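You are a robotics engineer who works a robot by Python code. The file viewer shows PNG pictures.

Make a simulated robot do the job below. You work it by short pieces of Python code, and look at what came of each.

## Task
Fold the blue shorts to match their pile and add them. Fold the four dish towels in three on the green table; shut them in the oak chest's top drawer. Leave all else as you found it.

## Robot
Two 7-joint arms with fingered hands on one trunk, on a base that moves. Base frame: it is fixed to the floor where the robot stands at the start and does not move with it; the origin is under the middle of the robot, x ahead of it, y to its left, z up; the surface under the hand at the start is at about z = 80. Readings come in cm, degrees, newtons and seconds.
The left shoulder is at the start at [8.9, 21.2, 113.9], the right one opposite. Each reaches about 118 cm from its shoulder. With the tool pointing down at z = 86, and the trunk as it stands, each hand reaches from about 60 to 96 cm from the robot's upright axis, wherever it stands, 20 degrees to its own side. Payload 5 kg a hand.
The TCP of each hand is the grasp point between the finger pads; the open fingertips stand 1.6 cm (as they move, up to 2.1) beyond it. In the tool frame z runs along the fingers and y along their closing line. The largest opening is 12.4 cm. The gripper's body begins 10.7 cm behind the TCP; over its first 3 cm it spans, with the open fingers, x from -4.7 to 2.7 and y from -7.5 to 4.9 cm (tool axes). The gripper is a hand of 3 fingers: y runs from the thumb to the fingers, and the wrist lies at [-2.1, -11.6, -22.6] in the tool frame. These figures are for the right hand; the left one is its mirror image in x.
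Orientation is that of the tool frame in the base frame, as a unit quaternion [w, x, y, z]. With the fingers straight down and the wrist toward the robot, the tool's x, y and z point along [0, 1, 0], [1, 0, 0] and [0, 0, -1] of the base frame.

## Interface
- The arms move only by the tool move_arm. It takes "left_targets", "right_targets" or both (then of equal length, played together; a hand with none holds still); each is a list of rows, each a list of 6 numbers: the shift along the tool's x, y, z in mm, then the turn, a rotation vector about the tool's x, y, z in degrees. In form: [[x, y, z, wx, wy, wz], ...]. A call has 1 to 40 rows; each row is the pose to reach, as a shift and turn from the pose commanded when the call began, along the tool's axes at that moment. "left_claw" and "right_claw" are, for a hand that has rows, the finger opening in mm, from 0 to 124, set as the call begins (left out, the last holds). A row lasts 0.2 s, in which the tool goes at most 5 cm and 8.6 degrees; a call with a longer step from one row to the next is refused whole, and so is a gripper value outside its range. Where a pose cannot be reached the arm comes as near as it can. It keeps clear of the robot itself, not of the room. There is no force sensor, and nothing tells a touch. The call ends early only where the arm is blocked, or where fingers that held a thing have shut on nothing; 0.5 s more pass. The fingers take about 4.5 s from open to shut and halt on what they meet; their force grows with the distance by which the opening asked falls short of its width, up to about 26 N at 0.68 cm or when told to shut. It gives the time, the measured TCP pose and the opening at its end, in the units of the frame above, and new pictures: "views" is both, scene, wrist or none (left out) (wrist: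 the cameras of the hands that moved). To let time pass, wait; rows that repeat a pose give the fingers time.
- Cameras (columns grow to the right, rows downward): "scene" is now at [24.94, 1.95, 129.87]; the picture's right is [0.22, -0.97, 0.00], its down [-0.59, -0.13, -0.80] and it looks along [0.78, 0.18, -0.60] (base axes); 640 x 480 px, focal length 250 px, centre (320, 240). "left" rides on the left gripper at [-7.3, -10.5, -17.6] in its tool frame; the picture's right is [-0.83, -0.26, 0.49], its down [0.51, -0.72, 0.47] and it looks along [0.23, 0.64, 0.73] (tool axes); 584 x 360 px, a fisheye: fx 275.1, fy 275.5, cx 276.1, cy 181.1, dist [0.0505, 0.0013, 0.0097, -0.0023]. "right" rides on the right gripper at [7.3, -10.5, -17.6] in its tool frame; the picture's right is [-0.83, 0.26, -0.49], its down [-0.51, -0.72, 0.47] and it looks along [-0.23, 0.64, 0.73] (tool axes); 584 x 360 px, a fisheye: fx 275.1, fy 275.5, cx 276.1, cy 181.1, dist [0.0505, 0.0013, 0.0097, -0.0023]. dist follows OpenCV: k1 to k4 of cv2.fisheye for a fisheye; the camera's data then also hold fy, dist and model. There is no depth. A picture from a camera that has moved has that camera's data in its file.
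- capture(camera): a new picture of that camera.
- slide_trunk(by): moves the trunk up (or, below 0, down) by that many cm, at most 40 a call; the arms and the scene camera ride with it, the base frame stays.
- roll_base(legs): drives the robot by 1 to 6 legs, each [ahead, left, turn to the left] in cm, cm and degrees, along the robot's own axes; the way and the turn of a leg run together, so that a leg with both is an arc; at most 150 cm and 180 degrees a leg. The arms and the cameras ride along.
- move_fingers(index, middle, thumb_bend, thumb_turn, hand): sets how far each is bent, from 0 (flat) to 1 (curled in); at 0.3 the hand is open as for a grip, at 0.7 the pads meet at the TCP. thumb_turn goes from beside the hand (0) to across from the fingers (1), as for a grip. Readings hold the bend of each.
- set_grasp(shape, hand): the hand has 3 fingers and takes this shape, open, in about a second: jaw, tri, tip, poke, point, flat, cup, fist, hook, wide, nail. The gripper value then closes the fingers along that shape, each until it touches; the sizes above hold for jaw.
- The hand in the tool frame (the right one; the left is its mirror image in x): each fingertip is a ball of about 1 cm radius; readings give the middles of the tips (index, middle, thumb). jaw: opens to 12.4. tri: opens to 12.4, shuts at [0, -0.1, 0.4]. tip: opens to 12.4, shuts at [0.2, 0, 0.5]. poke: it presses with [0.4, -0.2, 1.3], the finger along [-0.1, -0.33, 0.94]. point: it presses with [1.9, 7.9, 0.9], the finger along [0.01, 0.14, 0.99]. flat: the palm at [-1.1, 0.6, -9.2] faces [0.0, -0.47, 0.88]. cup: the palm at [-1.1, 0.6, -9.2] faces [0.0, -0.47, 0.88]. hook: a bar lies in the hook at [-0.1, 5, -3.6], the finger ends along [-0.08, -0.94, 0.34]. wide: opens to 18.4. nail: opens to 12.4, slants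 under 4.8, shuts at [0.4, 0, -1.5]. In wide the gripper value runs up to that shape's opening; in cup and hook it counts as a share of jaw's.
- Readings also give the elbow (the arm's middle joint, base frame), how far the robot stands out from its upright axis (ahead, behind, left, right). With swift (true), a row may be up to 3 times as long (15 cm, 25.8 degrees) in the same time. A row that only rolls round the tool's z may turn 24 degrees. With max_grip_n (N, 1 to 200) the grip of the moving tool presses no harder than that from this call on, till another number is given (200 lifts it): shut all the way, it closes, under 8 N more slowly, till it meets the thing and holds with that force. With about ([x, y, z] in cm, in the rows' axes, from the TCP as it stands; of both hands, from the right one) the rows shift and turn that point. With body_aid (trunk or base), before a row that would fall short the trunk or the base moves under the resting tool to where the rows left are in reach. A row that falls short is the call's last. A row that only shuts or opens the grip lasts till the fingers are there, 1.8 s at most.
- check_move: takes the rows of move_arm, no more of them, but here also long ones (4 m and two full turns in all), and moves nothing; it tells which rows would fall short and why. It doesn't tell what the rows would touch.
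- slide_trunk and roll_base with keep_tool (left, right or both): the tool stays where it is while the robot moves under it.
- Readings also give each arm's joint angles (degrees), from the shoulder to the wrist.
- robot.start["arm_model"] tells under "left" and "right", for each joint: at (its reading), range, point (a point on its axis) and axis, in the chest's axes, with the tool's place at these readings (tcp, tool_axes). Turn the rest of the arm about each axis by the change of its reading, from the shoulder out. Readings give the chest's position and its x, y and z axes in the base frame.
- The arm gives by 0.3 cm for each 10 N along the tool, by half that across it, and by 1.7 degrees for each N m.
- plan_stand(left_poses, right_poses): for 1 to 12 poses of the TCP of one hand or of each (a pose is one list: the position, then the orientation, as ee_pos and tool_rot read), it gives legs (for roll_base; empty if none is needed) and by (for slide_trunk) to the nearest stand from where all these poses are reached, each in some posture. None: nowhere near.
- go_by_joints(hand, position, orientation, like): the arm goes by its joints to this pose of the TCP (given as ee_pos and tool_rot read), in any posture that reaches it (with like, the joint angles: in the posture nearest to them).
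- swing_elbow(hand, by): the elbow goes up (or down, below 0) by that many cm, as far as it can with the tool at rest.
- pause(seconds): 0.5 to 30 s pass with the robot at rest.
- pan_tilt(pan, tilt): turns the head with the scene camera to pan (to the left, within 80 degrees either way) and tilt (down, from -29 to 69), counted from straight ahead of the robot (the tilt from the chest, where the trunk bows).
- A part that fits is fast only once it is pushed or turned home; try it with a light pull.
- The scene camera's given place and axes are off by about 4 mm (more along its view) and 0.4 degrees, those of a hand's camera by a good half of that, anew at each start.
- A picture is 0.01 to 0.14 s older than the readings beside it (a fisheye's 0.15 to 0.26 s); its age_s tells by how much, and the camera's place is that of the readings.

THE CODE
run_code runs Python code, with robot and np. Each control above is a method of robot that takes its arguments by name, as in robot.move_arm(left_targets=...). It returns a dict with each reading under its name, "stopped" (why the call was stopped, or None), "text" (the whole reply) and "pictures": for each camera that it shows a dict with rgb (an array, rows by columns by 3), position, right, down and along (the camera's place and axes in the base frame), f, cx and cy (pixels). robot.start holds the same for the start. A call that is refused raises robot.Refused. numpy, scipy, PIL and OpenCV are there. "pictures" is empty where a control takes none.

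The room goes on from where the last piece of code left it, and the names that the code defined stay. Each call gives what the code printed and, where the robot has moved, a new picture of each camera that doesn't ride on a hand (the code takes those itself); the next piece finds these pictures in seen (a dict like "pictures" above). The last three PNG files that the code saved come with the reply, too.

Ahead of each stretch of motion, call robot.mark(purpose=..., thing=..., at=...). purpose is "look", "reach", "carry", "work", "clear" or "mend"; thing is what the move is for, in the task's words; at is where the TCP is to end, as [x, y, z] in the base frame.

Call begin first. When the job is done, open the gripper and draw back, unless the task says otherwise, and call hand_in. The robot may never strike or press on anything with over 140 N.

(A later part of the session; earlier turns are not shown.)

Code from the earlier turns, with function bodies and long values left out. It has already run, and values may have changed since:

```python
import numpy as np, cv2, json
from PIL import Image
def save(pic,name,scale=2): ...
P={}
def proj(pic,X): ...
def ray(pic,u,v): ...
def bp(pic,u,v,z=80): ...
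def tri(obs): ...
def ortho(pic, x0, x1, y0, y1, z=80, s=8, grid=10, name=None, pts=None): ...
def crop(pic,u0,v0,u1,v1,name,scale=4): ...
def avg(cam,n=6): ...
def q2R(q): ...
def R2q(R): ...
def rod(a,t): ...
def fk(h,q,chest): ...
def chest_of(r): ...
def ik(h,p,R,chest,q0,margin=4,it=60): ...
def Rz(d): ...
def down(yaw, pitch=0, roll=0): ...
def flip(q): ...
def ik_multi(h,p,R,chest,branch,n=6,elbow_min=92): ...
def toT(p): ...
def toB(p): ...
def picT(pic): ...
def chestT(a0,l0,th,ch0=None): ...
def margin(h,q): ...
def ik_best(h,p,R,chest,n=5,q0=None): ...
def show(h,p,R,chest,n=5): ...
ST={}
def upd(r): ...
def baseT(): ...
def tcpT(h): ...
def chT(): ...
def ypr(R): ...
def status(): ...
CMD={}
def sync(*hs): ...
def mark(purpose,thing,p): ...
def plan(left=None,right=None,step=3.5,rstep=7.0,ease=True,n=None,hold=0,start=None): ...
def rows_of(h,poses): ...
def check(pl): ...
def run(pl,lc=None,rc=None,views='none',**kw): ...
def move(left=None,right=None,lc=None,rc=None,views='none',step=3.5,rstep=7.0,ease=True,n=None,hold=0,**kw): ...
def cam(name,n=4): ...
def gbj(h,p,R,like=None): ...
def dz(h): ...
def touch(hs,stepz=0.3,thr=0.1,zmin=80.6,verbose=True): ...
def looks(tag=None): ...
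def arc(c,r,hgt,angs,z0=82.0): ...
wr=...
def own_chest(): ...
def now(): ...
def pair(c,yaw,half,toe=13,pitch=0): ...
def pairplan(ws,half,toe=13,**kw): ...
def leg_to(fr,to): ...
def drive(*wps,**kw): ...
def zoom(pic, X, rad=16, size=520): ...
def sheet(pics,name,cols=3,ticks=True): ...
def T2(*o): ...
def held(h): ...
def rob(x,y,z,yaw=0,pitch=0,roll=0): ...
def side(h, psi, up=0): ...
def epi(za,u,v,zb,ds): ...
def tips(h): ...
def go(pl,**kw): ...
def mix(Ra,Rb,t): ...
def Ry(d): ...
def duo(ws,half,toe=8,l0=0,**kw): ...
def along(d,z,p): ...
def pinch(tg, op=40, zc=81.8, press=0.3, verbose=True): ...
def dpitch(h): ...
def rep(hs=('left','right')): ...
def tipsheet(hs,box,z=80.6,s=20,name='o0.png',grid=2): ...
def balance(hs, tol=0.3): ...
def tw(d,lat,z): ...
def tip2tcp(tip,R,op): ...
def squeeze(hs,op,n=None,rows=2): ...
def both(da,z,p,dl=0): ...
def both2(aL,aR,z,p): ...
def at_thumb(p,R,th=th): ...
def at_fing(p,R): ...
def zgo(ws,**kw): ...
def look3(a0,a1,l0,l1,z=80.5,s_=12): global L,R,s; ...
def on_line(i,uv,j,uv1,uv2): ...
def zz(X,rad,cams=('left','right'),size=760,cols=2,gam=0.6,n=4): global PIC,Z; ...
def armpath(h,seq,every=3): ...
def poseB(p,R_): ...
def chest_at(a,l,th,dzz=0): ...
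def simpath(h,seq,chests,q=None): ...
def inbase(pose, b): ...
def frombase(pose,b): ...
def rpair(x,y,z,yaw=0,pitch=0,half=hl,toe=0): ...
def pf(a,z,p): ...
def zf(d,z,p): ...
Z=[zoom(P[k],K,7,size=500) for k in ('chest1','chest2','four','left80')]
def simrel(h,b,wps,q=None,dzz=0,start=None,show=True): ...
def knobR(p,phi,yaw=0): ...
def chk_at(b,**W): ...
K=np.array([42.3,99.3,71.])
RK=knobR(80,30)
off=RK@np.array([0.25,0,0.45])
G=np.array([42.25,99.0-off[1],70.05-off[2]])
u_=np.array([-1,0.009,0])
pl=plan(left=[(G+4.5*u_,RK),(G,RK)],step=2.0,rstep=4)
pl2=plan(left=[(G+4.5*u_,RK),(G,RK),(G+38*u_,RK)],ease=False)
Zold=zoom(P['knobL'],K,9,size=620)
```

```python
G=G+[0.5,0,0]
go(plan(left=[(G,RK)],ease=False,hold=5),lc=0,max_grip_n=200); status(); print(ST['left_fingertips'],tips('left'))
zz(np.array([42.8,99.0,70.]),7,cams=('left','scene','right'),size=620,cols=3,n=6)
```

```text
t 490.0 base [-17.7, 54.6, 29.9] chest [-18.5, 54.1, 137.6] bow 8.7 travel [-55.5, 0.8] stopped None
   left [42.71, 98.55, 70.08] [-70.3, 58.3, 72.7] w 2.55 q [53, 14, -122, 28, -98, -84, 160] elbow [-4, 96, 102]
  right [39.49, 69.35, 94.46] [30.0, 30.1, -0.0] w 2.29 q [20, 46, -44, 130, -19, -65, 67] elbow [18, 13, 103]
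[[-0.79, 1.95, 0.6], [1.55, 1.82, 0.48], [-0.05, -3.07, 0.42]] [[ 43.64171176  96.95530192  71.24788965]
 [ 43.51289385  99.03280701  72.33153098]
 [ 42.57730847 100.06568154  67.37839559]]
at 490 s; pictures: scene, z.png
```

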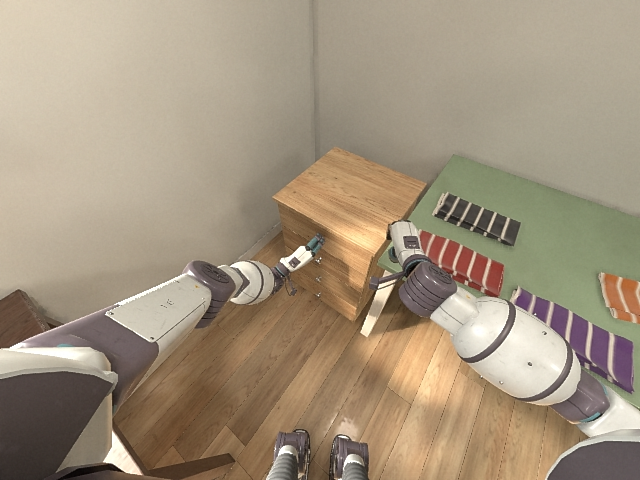

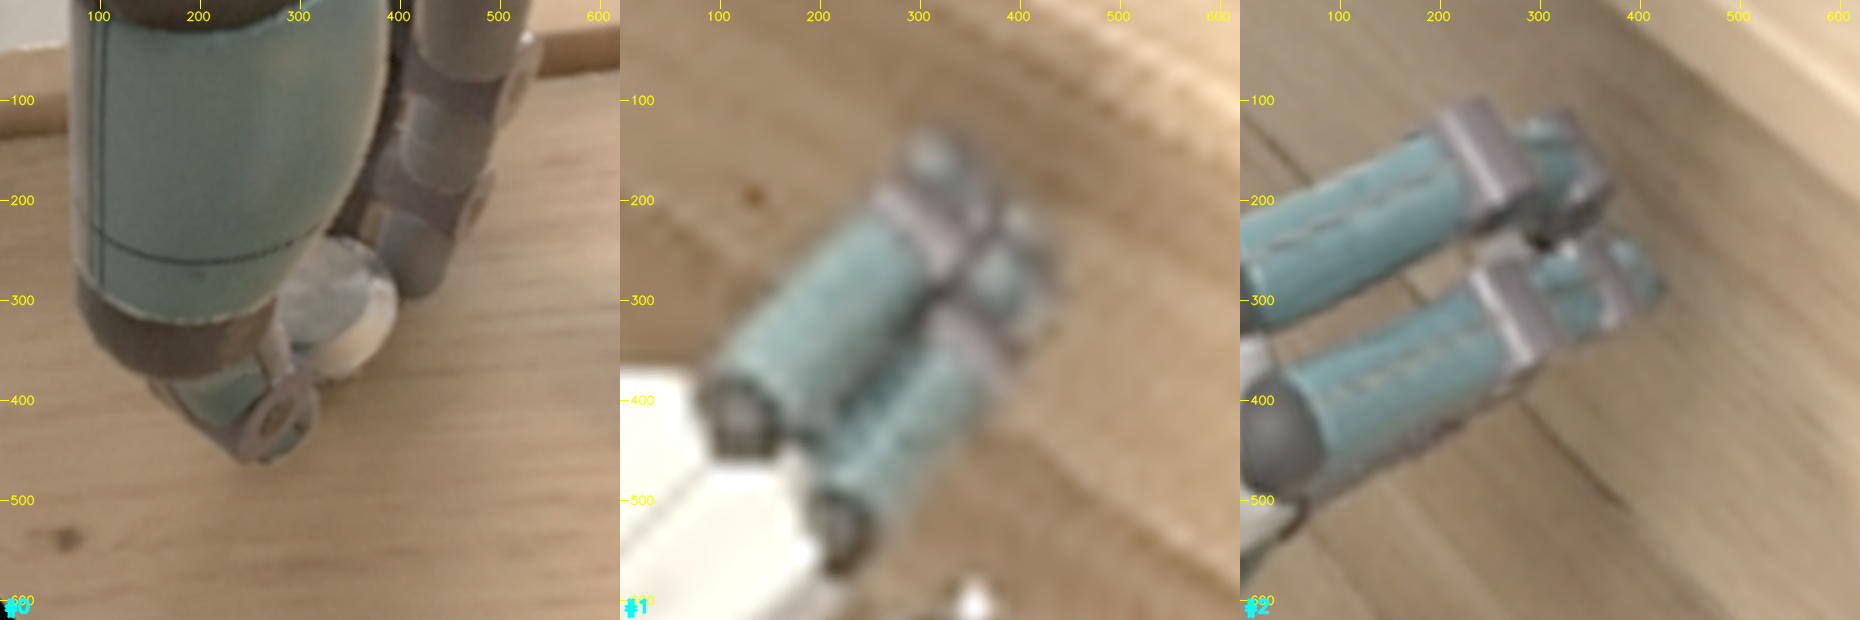

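```python
mark('work',"oak chest's top drawer",G+33*u_)
go(plan(left=[(G+22*u_,RK)],step=1.8)); status(); print(ST['left_fingertips'],tcpT('left')[0]-CMD['left'][0])
s=cam('scene',6); save(s,'s0.png',2); L=cam('left',4); R=cam('right',4); wr(L,R,'w0.png')
```

```text
dev left [ 0.68 -0.04 -0.05]
t 493.3 base [-17.7, 54.6, 29.9] chest [-18.3, 54.2, 137.6] bow 8.8 travel [-55.5, 0.8] stopped None
   left [21.43, 98.9, 69.94] [-70.1, 58.4, 72.7] w 1.95 q [51, 36, -123, 62, -106, -91, 142] elbow [-18, 109, 106]
  right [39.61, 69.4, 94.42] [30.0, 30.1, 0.1] w 2.29 q [20, 46, -44, 130, -19, -65, 67] elbow [18, 13, 103]
[[-0.83, 1.8, 0.48], [1.62, 1.64, 0.5], [-0.08, -2.7, 0.39]] [ 0.67682492 -0.04106501 -0.05267268]
at 493 s; pictures: scene, s0.png, w0.png
```

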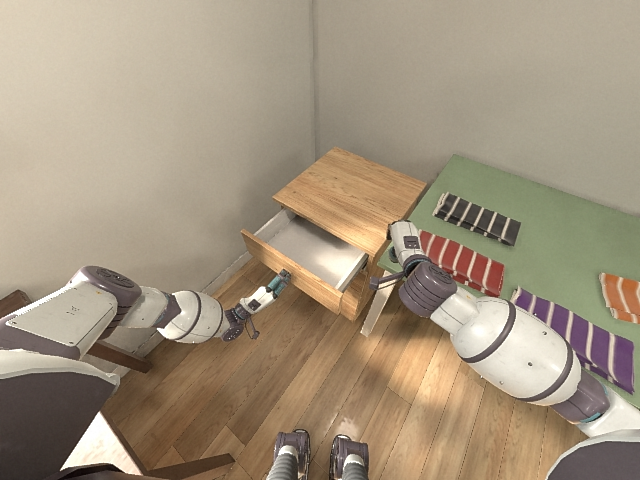

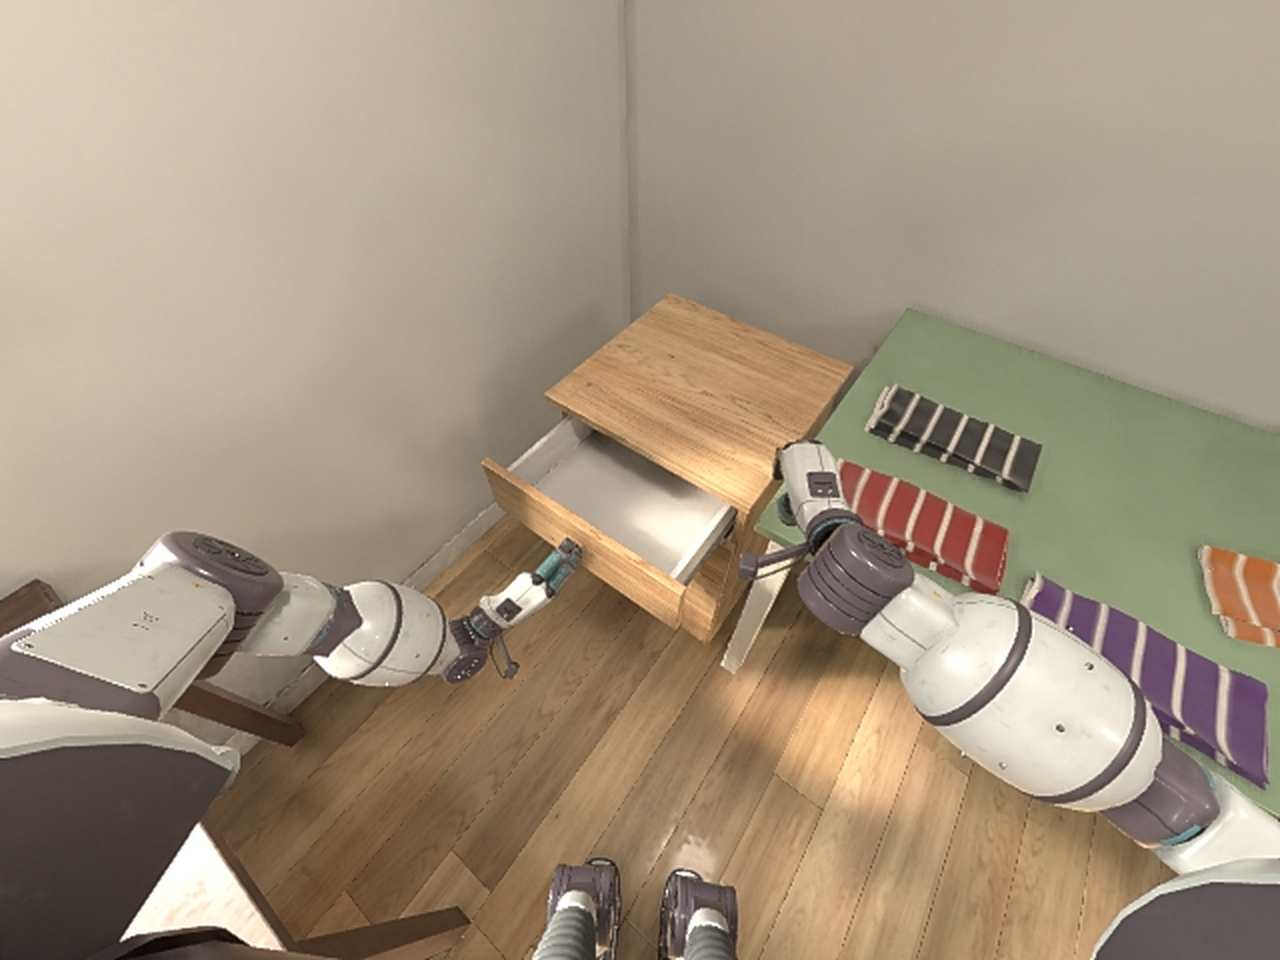

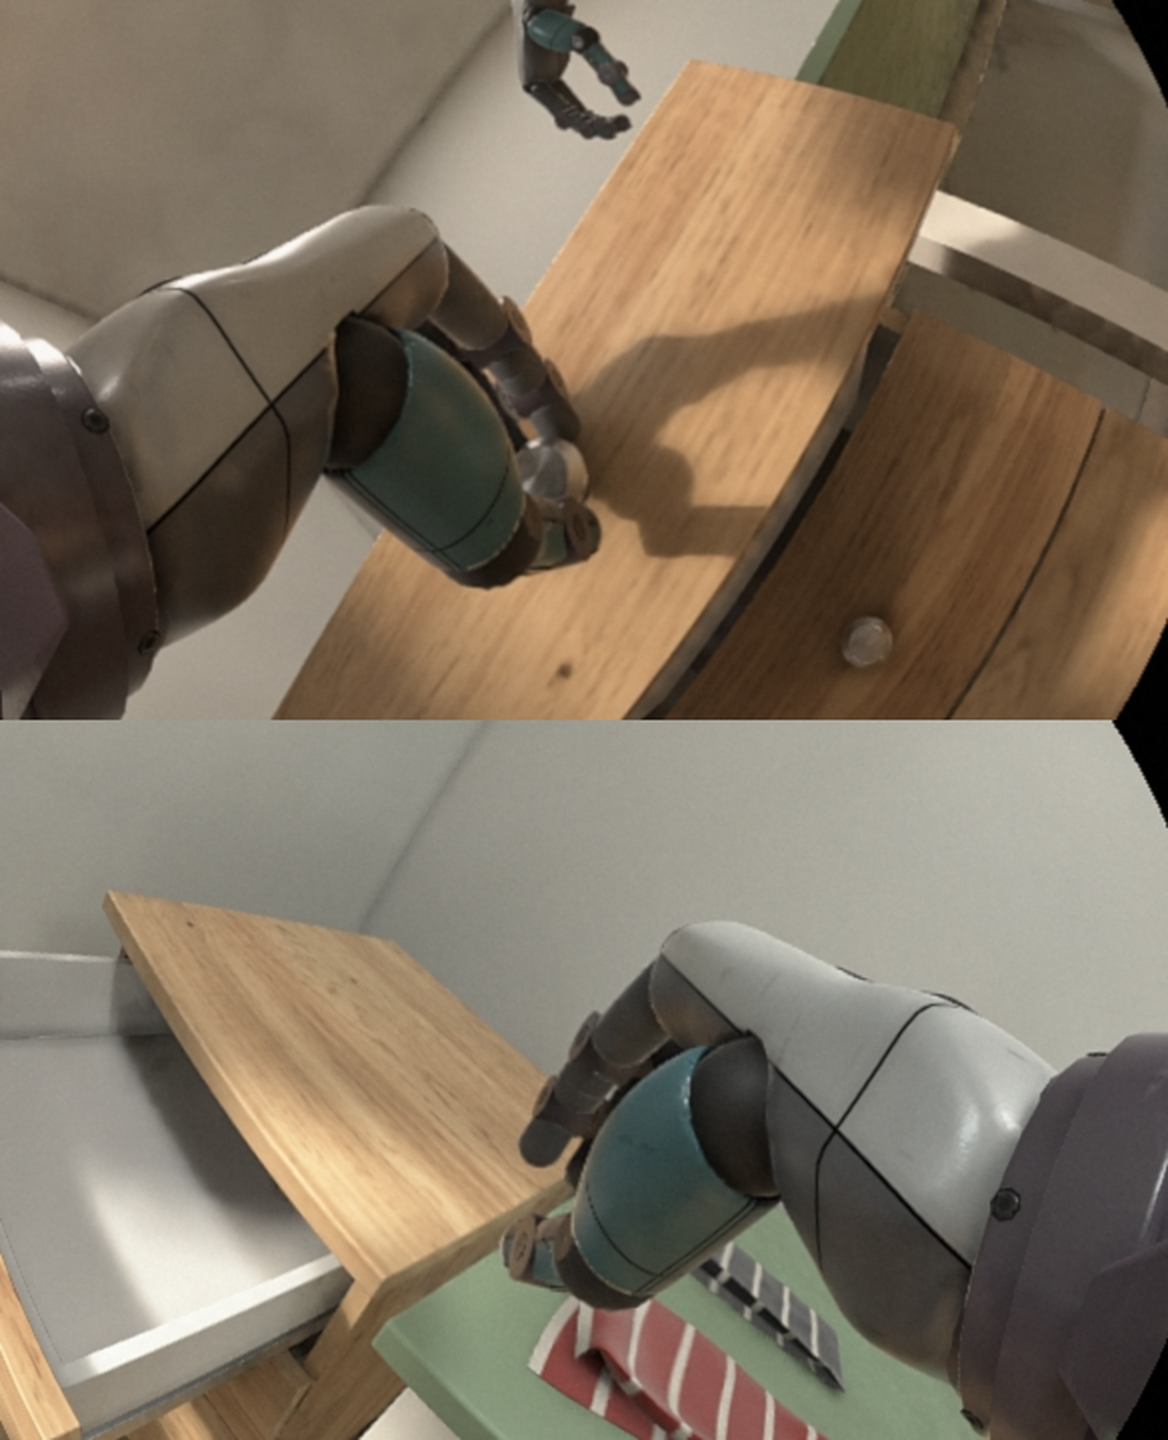

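```python
go(plan(left=[(G+22.7*u_,RK)],ease=False)); print(tcpT('left')[0],tcpT('left')[0]-CMD['left'][0],ST['left_grip_width'],ST['left_fingertips'])
```

```text
dev left [ 0.7  -0.03 -0.01]
[20.74799733 98.92118482 69.98      ] [ 0.69799733 -0.02753799 -0.01267268] 1.94 [[-0.83, 1.8, 0.48], [1.47, 1.7, 0.49], [-0.04, -2.85, 0.4]]
at 494 s; pictures: scene
```

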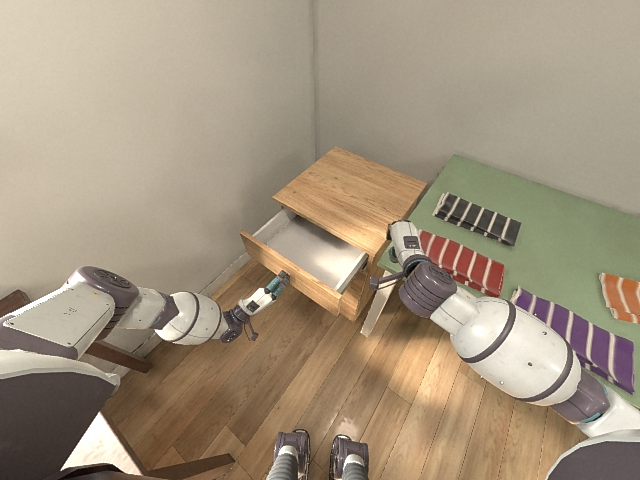

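```python
for T_ in [28.5,30.2,31.9,33.6,35.2,36.8,38.2]:
    ok=go(plan(left=[(G+T_*u_,RK)],step=1.8,ease=T_<29))
    e=tcpT('left')[0]-CMD['left'][0]; print(T_,np.round(tcpT('left')[0],2),np.round(e,2),ST['left_grip_width'],ST['left_fingertips'])
    if not ok or e[0]>0.95 or ST['left_grip_width']<1.5 or ST['left_grip_width']>2.7: break
status()
s=cam('scene',6); save(s,'s0.png',2); L=cam('left',4); R=cam('right',4); wr(L,R,'w0.png')
```

```text
dev left [ 0.64 -0.02 -0.  ]
28.5 [14.89 98.98 69.99] [ 0.64 -0.02 -0.  ] 1.93 [[-0.83, 1.8, 0.48], [1.47, 1.7, 0.49], [-0.04, -2.85, 0.4]]
  dev left [ 0.51 -0.   -0.  ]
30.2 [13.06 99.01 69.99] [ 0.51 -0.   -0.  ] 1.91 [[-0.83, 1.8, 0.48], [1.47, 1.7, 0.49], [-0.04, -2.85, 0.4]]
  dev left [ 0.58 -0.02 -0.  ]
31.9 [11.43 99.01 69.99] [ 0.58 -0.02 -0.  ] 1.9 [[-0.83, 1.8, 0.48], [1.47, 1.7, 0.49], [-0.04, -2.85, 0.4]]
  dev left [ 0.63  0.   -0.  ]
33.6 [ 9.78 99.05 69.99] [ 0.63  0.   -0.  ] 1.9 [[-0.83, 1.8, 0.48], [1.47, 1.7, 0.49], [-0.04, -2.85, 0.4]]
  dev left [ 0.54  0.01 -0.01]
35.2 [ 8.09 99.07 69.98] [ 0.54  0.01 -0.01] 1.89 [[-0.91, 1.68, 0.57], [1.47, 1.7, 0.49], [-0.04, -2.85, 0.4]]
  dev left [ 0.56  0.02 -0.02]
36.8 [ 6.51 99.09 69.97] [ 0.56  0.02 -0.02] 1.89 [[-0.91, 1.68, 0.57], [1.47, 1.7, 0.49], [-0.04, -2.85, 0.4]]
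  dev left [ 0.72  0.02 -0.01]
38.2 [ 5.27 99.11 69.98] [ 0.72  0.02 -0.01] 1.89 [[-0.84, 1.79, 0.48], [1.47, 1.7, 0.49], [-0.04, -2.85, 0.4]]
t 499.3 base [-17.7, 54.6, 29.8] chest [-18.4, 54.2, 137.5] bow 8.7 travel [-55.5, 0.8] stopped None
   left [5.27, 99.11, 69.98] [-70.5, 58.6, 73.2] w 1.89 q [42, 48, -118, 70, -116, -97, 138] elbow [-29, 111, 107]
  right [39.53, 69.42, 94.41] [30.0, 30.1, -0.0] w 2.29 q [20, 46, -44, 130, -19, -65, 67] elbow [18, 13, 103]
at 499 s; pictures: scene, s0.png, w0.png
```

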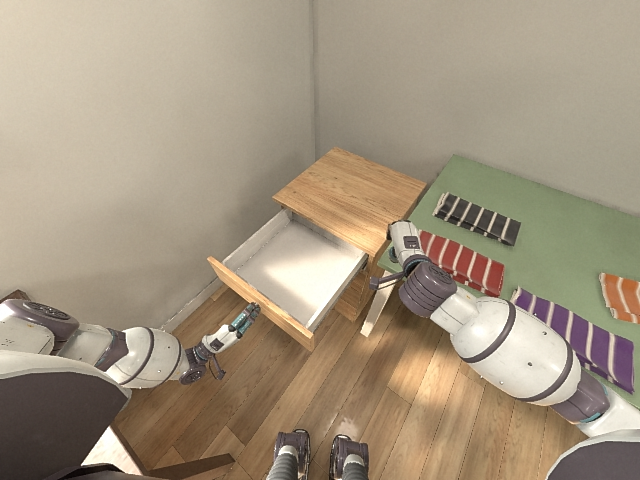

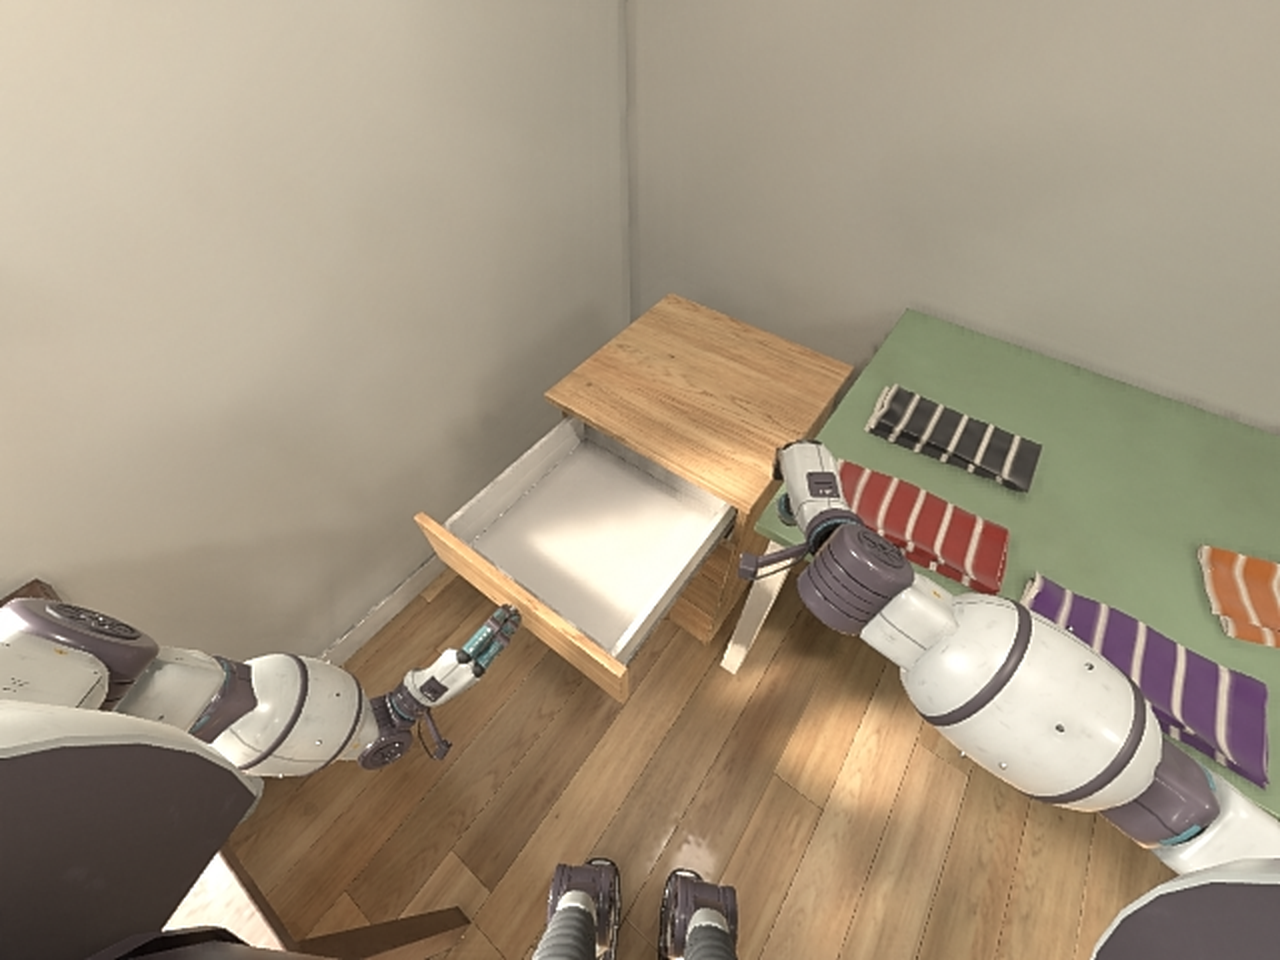

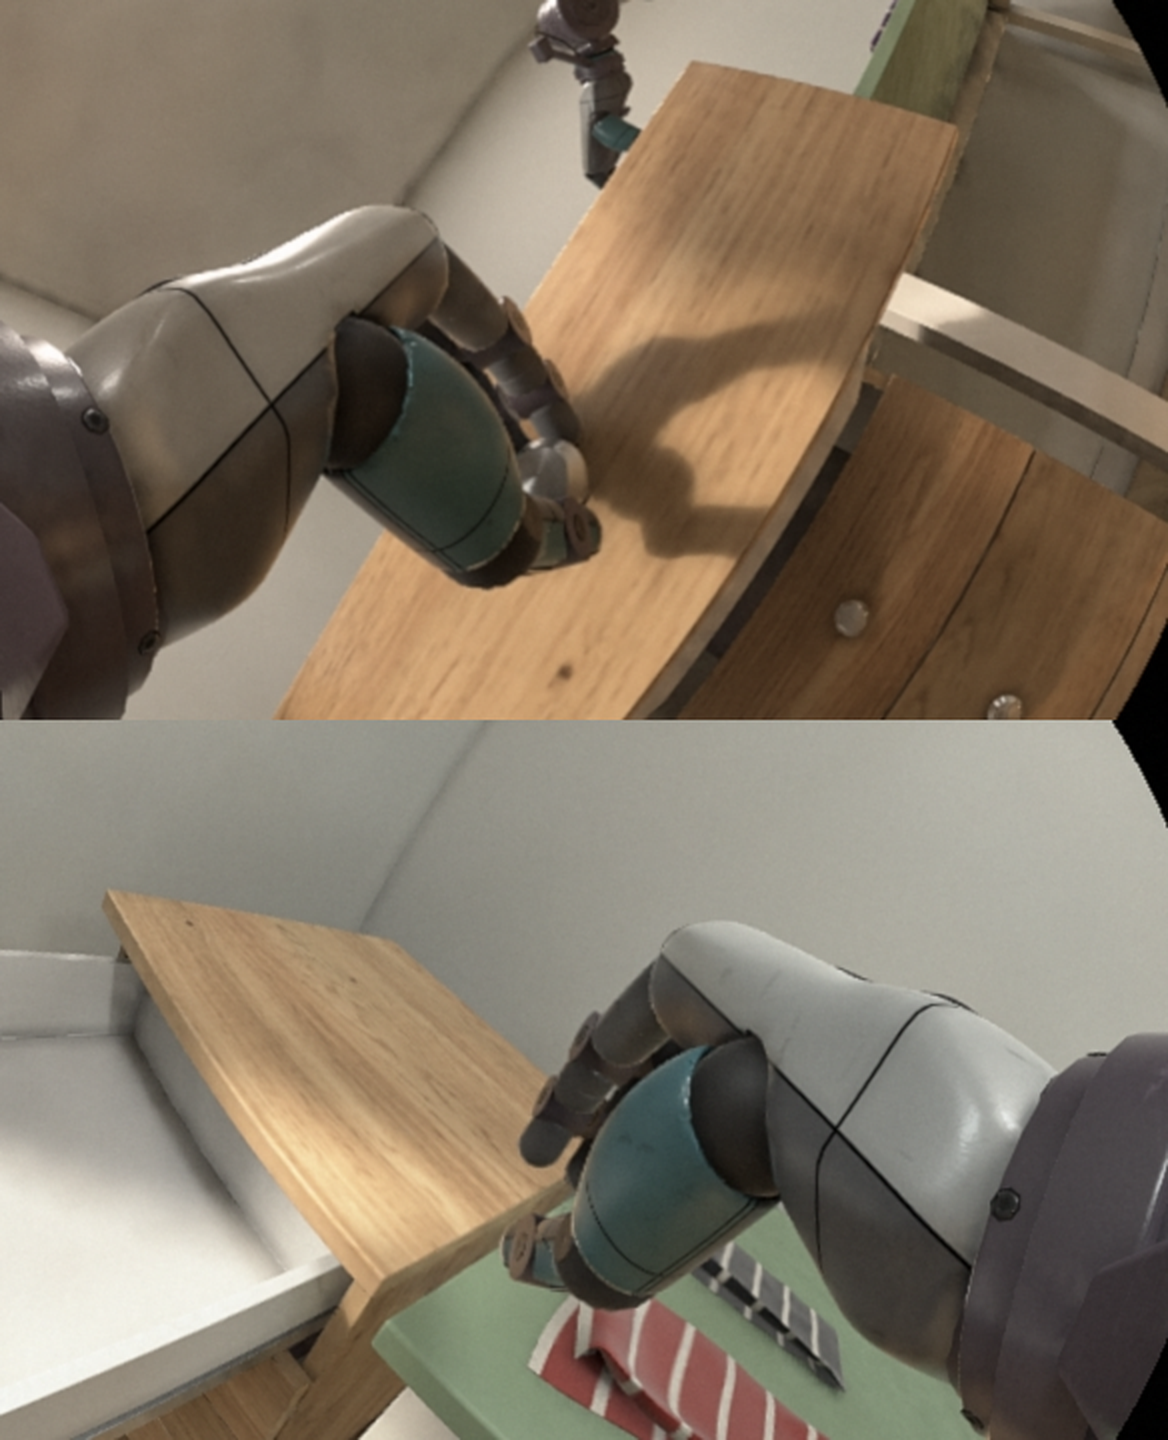

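```python
P['drS']=s; P['drR']=R; P['drL']=L
X,e=tri([(s,583/2,441/2),(R,132/2,316/2)]); print('back-left floor',np.round(X,1),e)
print('top FL',tri([(s,545/2,396/2),(R,110/2,171/2)]))
print('front TR',tri([(s,626/2,672/2),(L,690/2,61/2)]))
for z in (64,65,66,67): print(z,np.round(bp(R,132/2,316/2,z),1),np.round(bp(R,283/2,552/2,z),1),np.round(bp(s,583/2,441/2,z),1))
for z in (73,74,75,76): print(z,np.round(bp(R,100/2,238/2,z),1),np.round(bp(R,5/2,233/2,z),1),np.round(bp(R,320/2,540/2,z),1),np.round(bp(R,0,665/2,z),1))
Image.fromarray(np.hstack([ortho(s,0,60,68,132,z=z,s=10,grid=5) for z in (65,74.5,77.5)])).save('o1.png')
Z=[zoom(s,(28,99,68),32,size=900),zoom(R,(42,99,68),26,size=900)]; sheet(Z,'z.png',2)
```

```text
back-left floor [ 49.8 119.7  64.5] [[0.4, -0.5], [-1.3, 0.5]]
top FL (array([ 44.49555007, 124.20141829,  80.17608307]), [[0.0, -0.1], [-0.2, 0.0]])
front TR (array([ 8.71724975, 75.56601542, 78.59362786]), [[0.6, 1.8], [-1.9, 3.6]])
64 [ 50.6 120.5  64. ] [50.  85.1 64. ] [ 49.7 120.   64. ]
65 [ 49.8 119.2  65. ] [49.2 84.7 65. ] [ 49.1 119.3  65. ]
66 [ 49.1 117.8  66. ] [48.5 84.2 66. ] [ 48.4 118.6  66. ]
67 [ 48.3 116.5  67. ] [47.8 83.8 67. ] [ 47.8 118.   67. ]
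73 [ 45.  122.7  73. ] [ 34.5 122.6  73. ] [46.8 80.7 73. ] [23.9 81.3 73. ]
74 [ 44.2 120.9  74. ] [ 34.1 120.9  74. ] [45.9 80.3 74. ] [23.8 80.9 74. ]
75 [ 43.4 119.1  75. ] [ 33.6 119.1  75. ] [45.1 79.8 75. ] [23.7 80.4 75. ]
76 [ 42.6 117.3  76. ] [ 33.2 117.3  76. ] [44.3 79.4 76. ] [23.6 79.9 76. ]
at 499 s; pictures: o1.png, z.png
```

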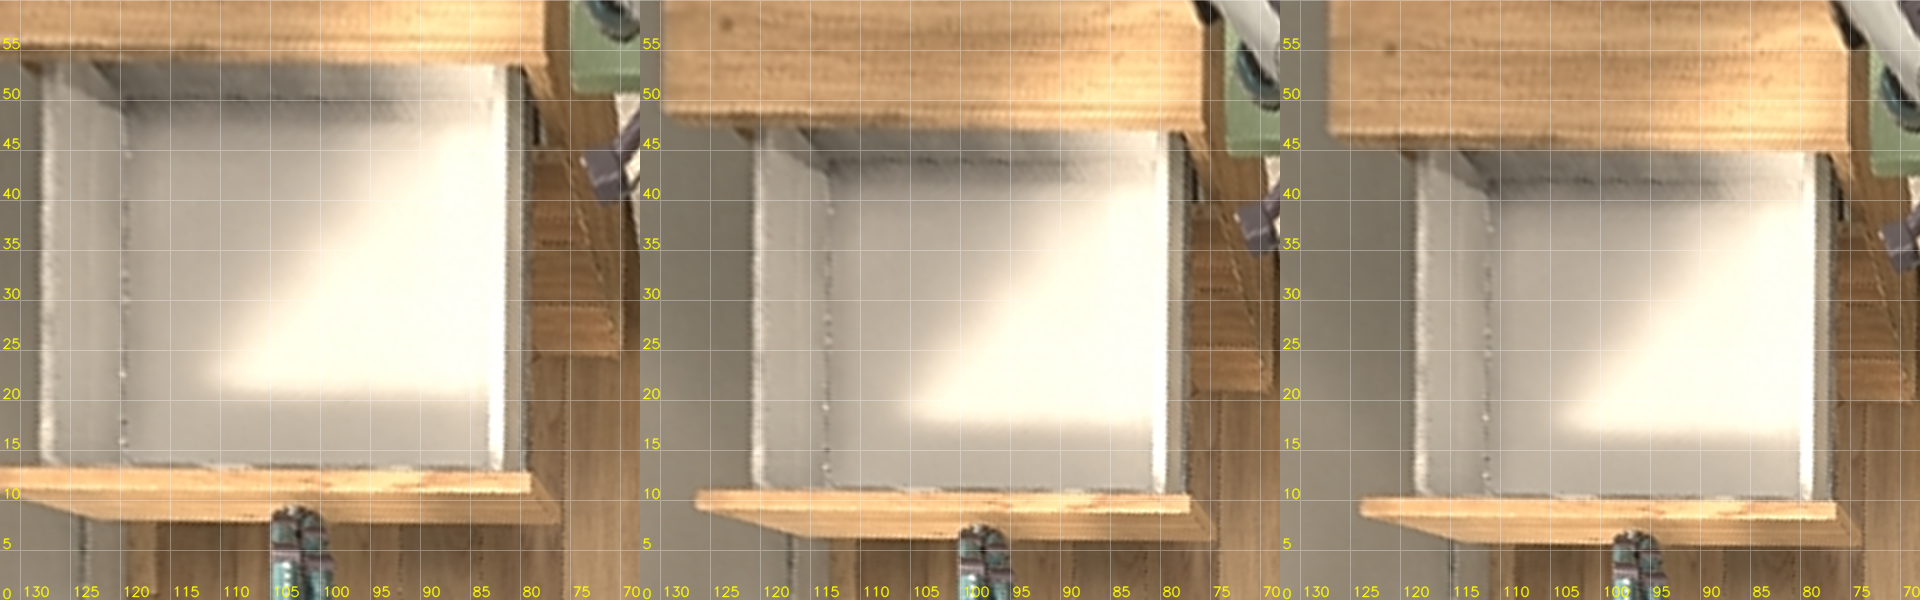

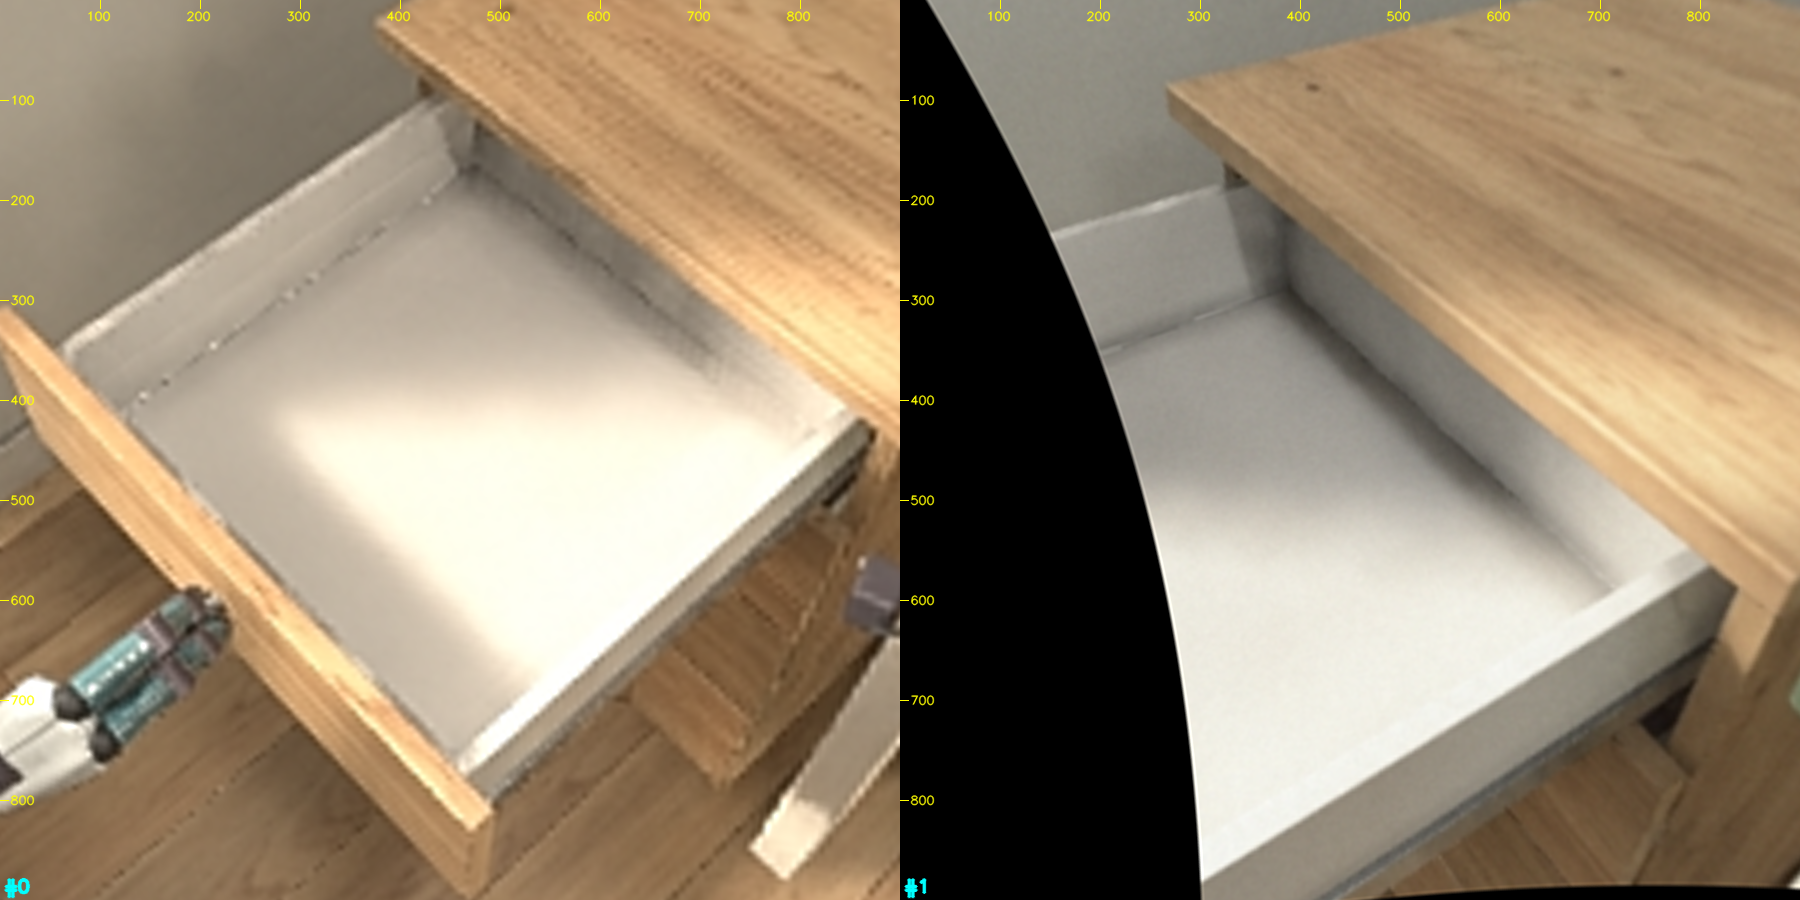

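```python
sync(); p0=CMD['left'][0].copy()
mark('clear',"oak chest's top drawer",rob(62,15,97)[0])
squeeze(('left',),52,rows=1); print(ST['left_grip_width']); sync()
Lw=[(p0+[-4.2,0,0.3],RK),((0,99,79),mix(RK,down(10,40),0.35)),((5,99,91),down(12,38)),rob(62,15,97,-8,8)]
pl=plan(left=Lw,step=3.5,rstep=7); print(check(pl)[:100]); armpath('left',pl['left'],2)
for p,R_ in pl['left'][::2]: print(np.round(p,1),[np.round(p+R_@np.array(t),1).tolist() for t in [(0,4.8,1.4),(0,-4.8,1.2),(-7.3,-10.5,-17.6)]])
```

```text
dev left [-0.72 -0.09  0.12]
5.17
every row is in reach
left fingertips at the last pose, as now bent (base frame): [[4.9, 104.0, 97.0
left 0 e 0.0 [41, 49, -118, 71, -117, -98, 137] elbow [-30, 111, 108] wrist [-21, 105, 65]
left 2 e 0.0 [42, 55, -119, 81, -115, -94, 137] elbow [-33, 113, 111] wrist [-24, 103, 69]
left 4 e 0.0 [47, 65, -120, 99, -109, -83, 137] elbow [-37, 116, 118] wrist [-25, 101, 78]
left 6 e 0.0 [51, 74, -120, 114, -99, -71, 136] elbow [-41, 117, 124] wrist [-24, 99, 87]
left 8 e 0.0 [56, 80, -117, 127, -83, -59, 131] elbow [-44, 118, 128] wrist [-21, 97, 96]
left 10 e 0.0 [62, 82, -113, 135, -57, -51, 119] elbow [-44, 118, 130] wrist [-16, 96, 104]
left 12 e 0.0 [71, 77, -108, 138, -23, -51, 100] elbow [-40, 119, 130] wrist [-8, 95, 110]
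left 14 e 0.0 [79, 69, -106, 134, 1, -56, 89] elbow [-32, 121, 129] wrist [1, 95, 114]
left 16 e 0.0 [85, 60, -104, 128, 18, -59, 84] elbow [-24, 121, 130] wrist [9, 95, 117]
left 18 e 0.0 [87, 55, -104, 122, 25, -60, 82] elbow [-20, 120, 130] wrist [14, 95, 118]
[ 3.4 99.1 70.1] [[5.6, 96.8, 74.0], [3.7, 101.5, 65.8], [-15.8, 96.4, 60.2]]
[ 0.4 99.1 72.5] [[3.0, 97.2, 76.3], [0.3, 101.2, 68.0], [-19.3, 94.9, 64.4]]
[ 0. 99. 79.] [[3.3, 97.8, 82.6], [-0.9, 100.6, 74.3], [-20.2, 92.5, 74.3]]
[ 0.8 99.  84.1] [[4.7, 98.6, 87.2], [-0.9, 99.8, 79.5], [-19.1, 90.2, 83.7]]
[ 2.9 99.  88.5] [[7.2, 99.4, 91.0], [0.4, 99.0, 84.2], [-15.8, 88.6, 92.5]]
[ 6.  99.  91.8] [[10.6, 100.1, 93.4], [2.9, 98.3, 88.0], [-10.6, 87.7, 100.1]]
[12.  98.9 94.5] [[16.7, 100.3, 95.3], [8.3, 97.8, 91.4], [-2.4, 87.3, 106.0]]
[18.4 98.8 96.1] [[23.1, 100.4, 96.2], [14.4, 97.4, 93.5], [6.1, 87.1, 109.7]]
[24.9 98.6 96.9] [[29.6, 100.4, 96.4], [20.7, 97.0, 94.7], [14.6, 87.0, 112.1]]
[28.5 98.6 97. ] [[33.1, 100.4, 96.3], [24.3, 96.8, 95.1], [19.3, 87.0, 113.0]]
at 501 s; pictures: scene
```

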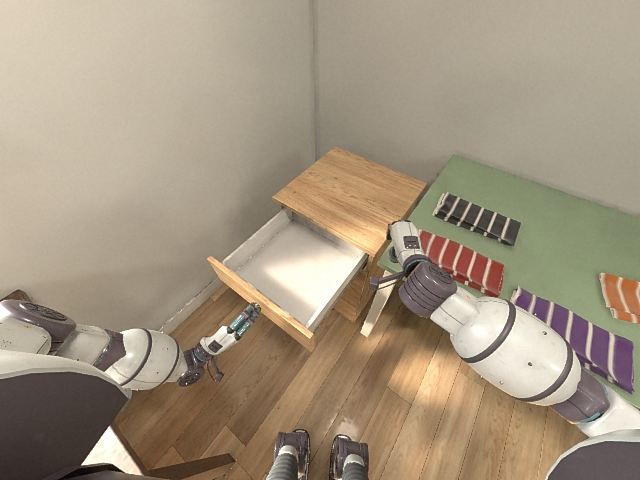

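```python
pl=plan(left=Lw,right=[rob(62,-5,97,8,8)],step=3.5,rstep=7)
go(pl,lc=50,rc=50); status()
mark('reach','red dish towel',(62,51,81.6))
r=drive((-5,46,0)); status()
look3(40,95,25,80,z=81,s_=10); save(s,'s0.png',2)
```

```text
t 505.8 base [-17.7, 54.6, 29.9] chest [-18.5, 54.2, 137.6] bow 8.6 travel [-55.5, 0.8] stopped None
   left [28.51, 98.41, 97.02] [21.9, 8.3, -0.1] w 5.09 q [88, 54, -104, 123, 25, -60, 83] elbow [-20, 120, 131]
  right [38.45, 81.37, 96.94] [37.8, 8.2, -0.2] w 4.85 q [41, 32, -48, 120, 14, -83, 48] elbow [26, 29, 103]
t 507.8 base [-5.6, 46.5, 0.0] chest [-6.3, 46.5, 137.6] bow 8.6 travel [-55.6, 0.8] stopped None
   left [56.57, 61.35, 97.09] [-8.0, 8.3, -0.0] w 5.09 q [88, 54, -104, 123, 25, -60, 83] elbow [26, 104, 131]
  right [56.7, 41.57, 97.01] [7.8, 7.8, 0.1] w 4.85 q [41, 32, -48, 120, 14, -83, 48] elbow [20, 2, 103]
at 508 s; pictures: scene, o1.png, w0.png, s0.png
```

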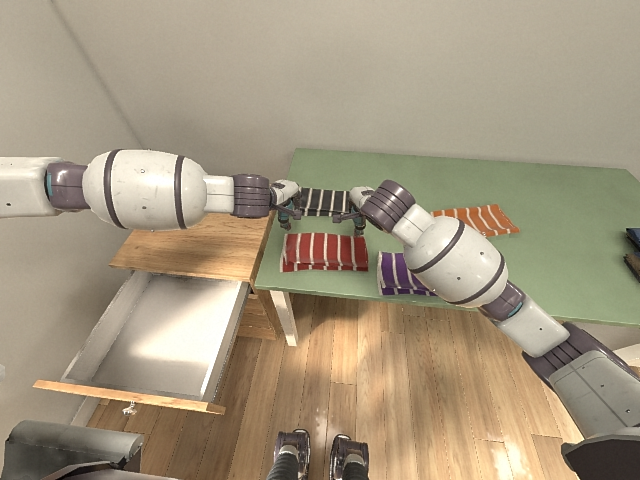

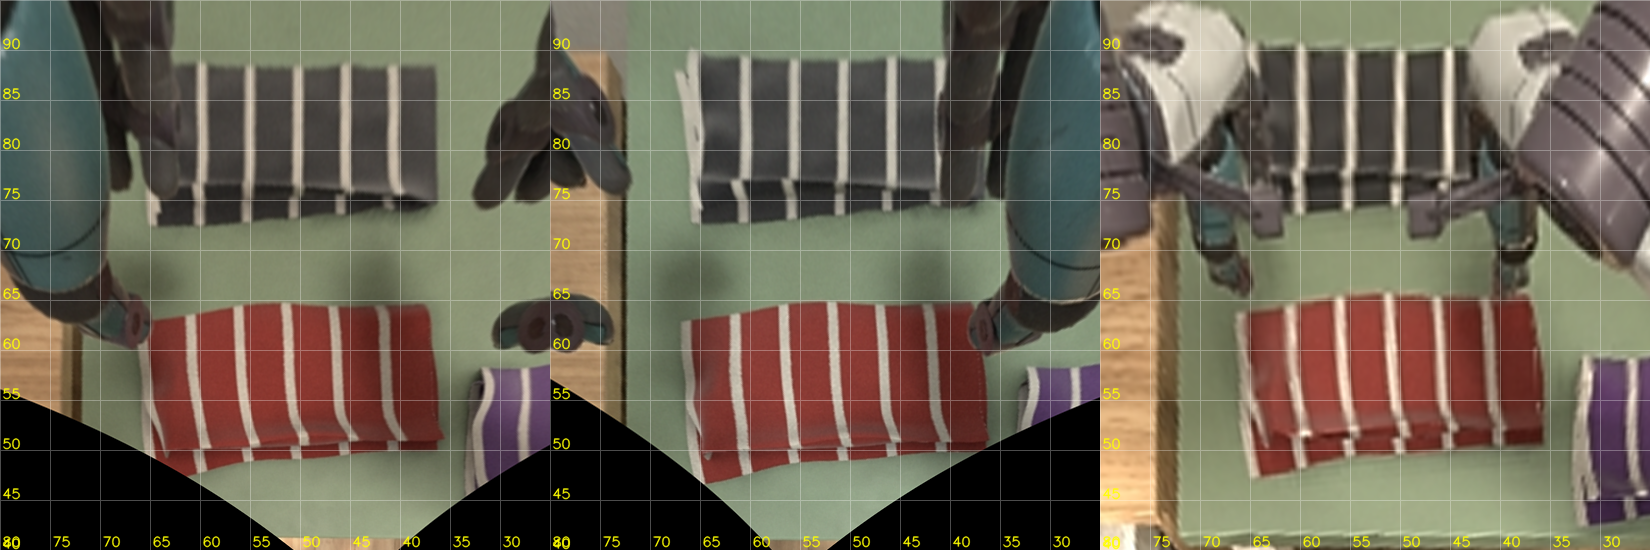

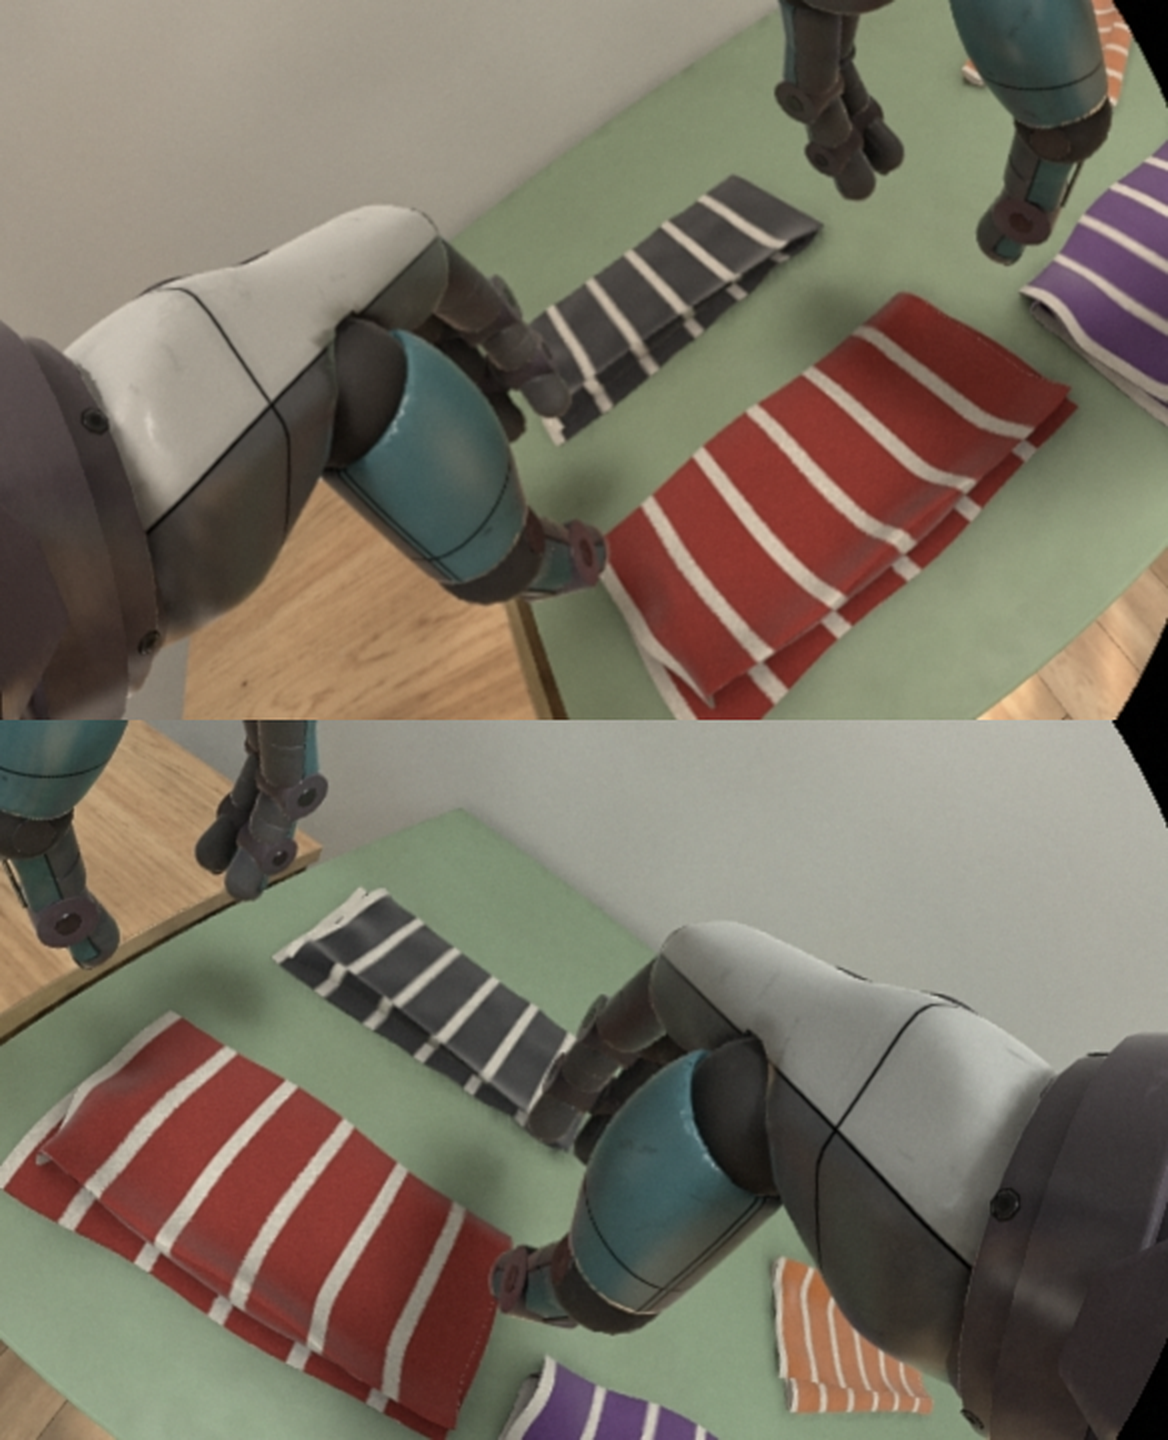

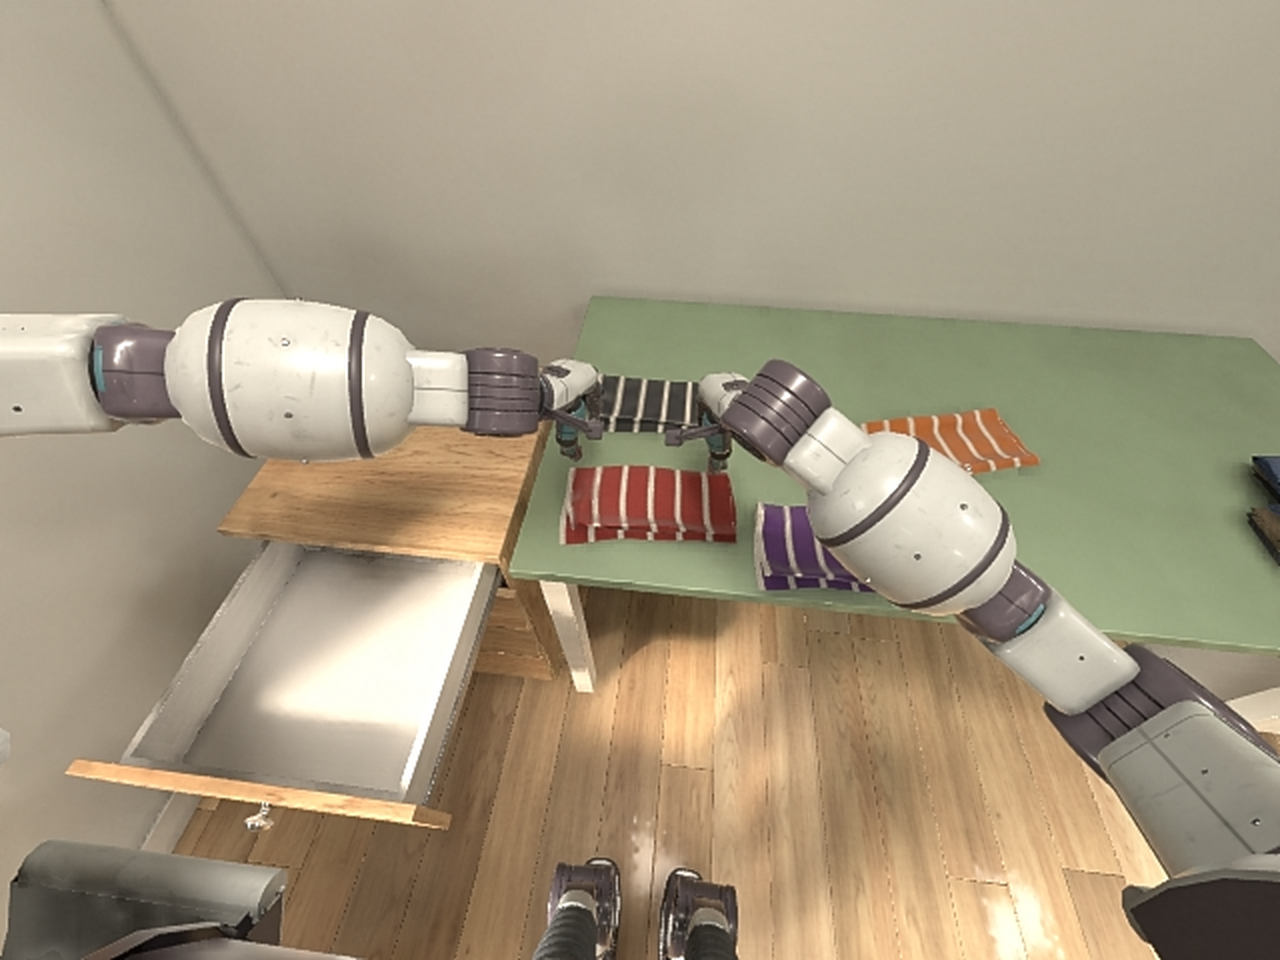

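```python
P['dr2']=s
zz([np.array([61,62,81.]),np.array([62,40,81.]),np.array([61,62,81.]),np.array([62,40,81.])],9,cams=('left','right','right','left'),size=700)
```

```text
at 508 s; pictures: z.png
```

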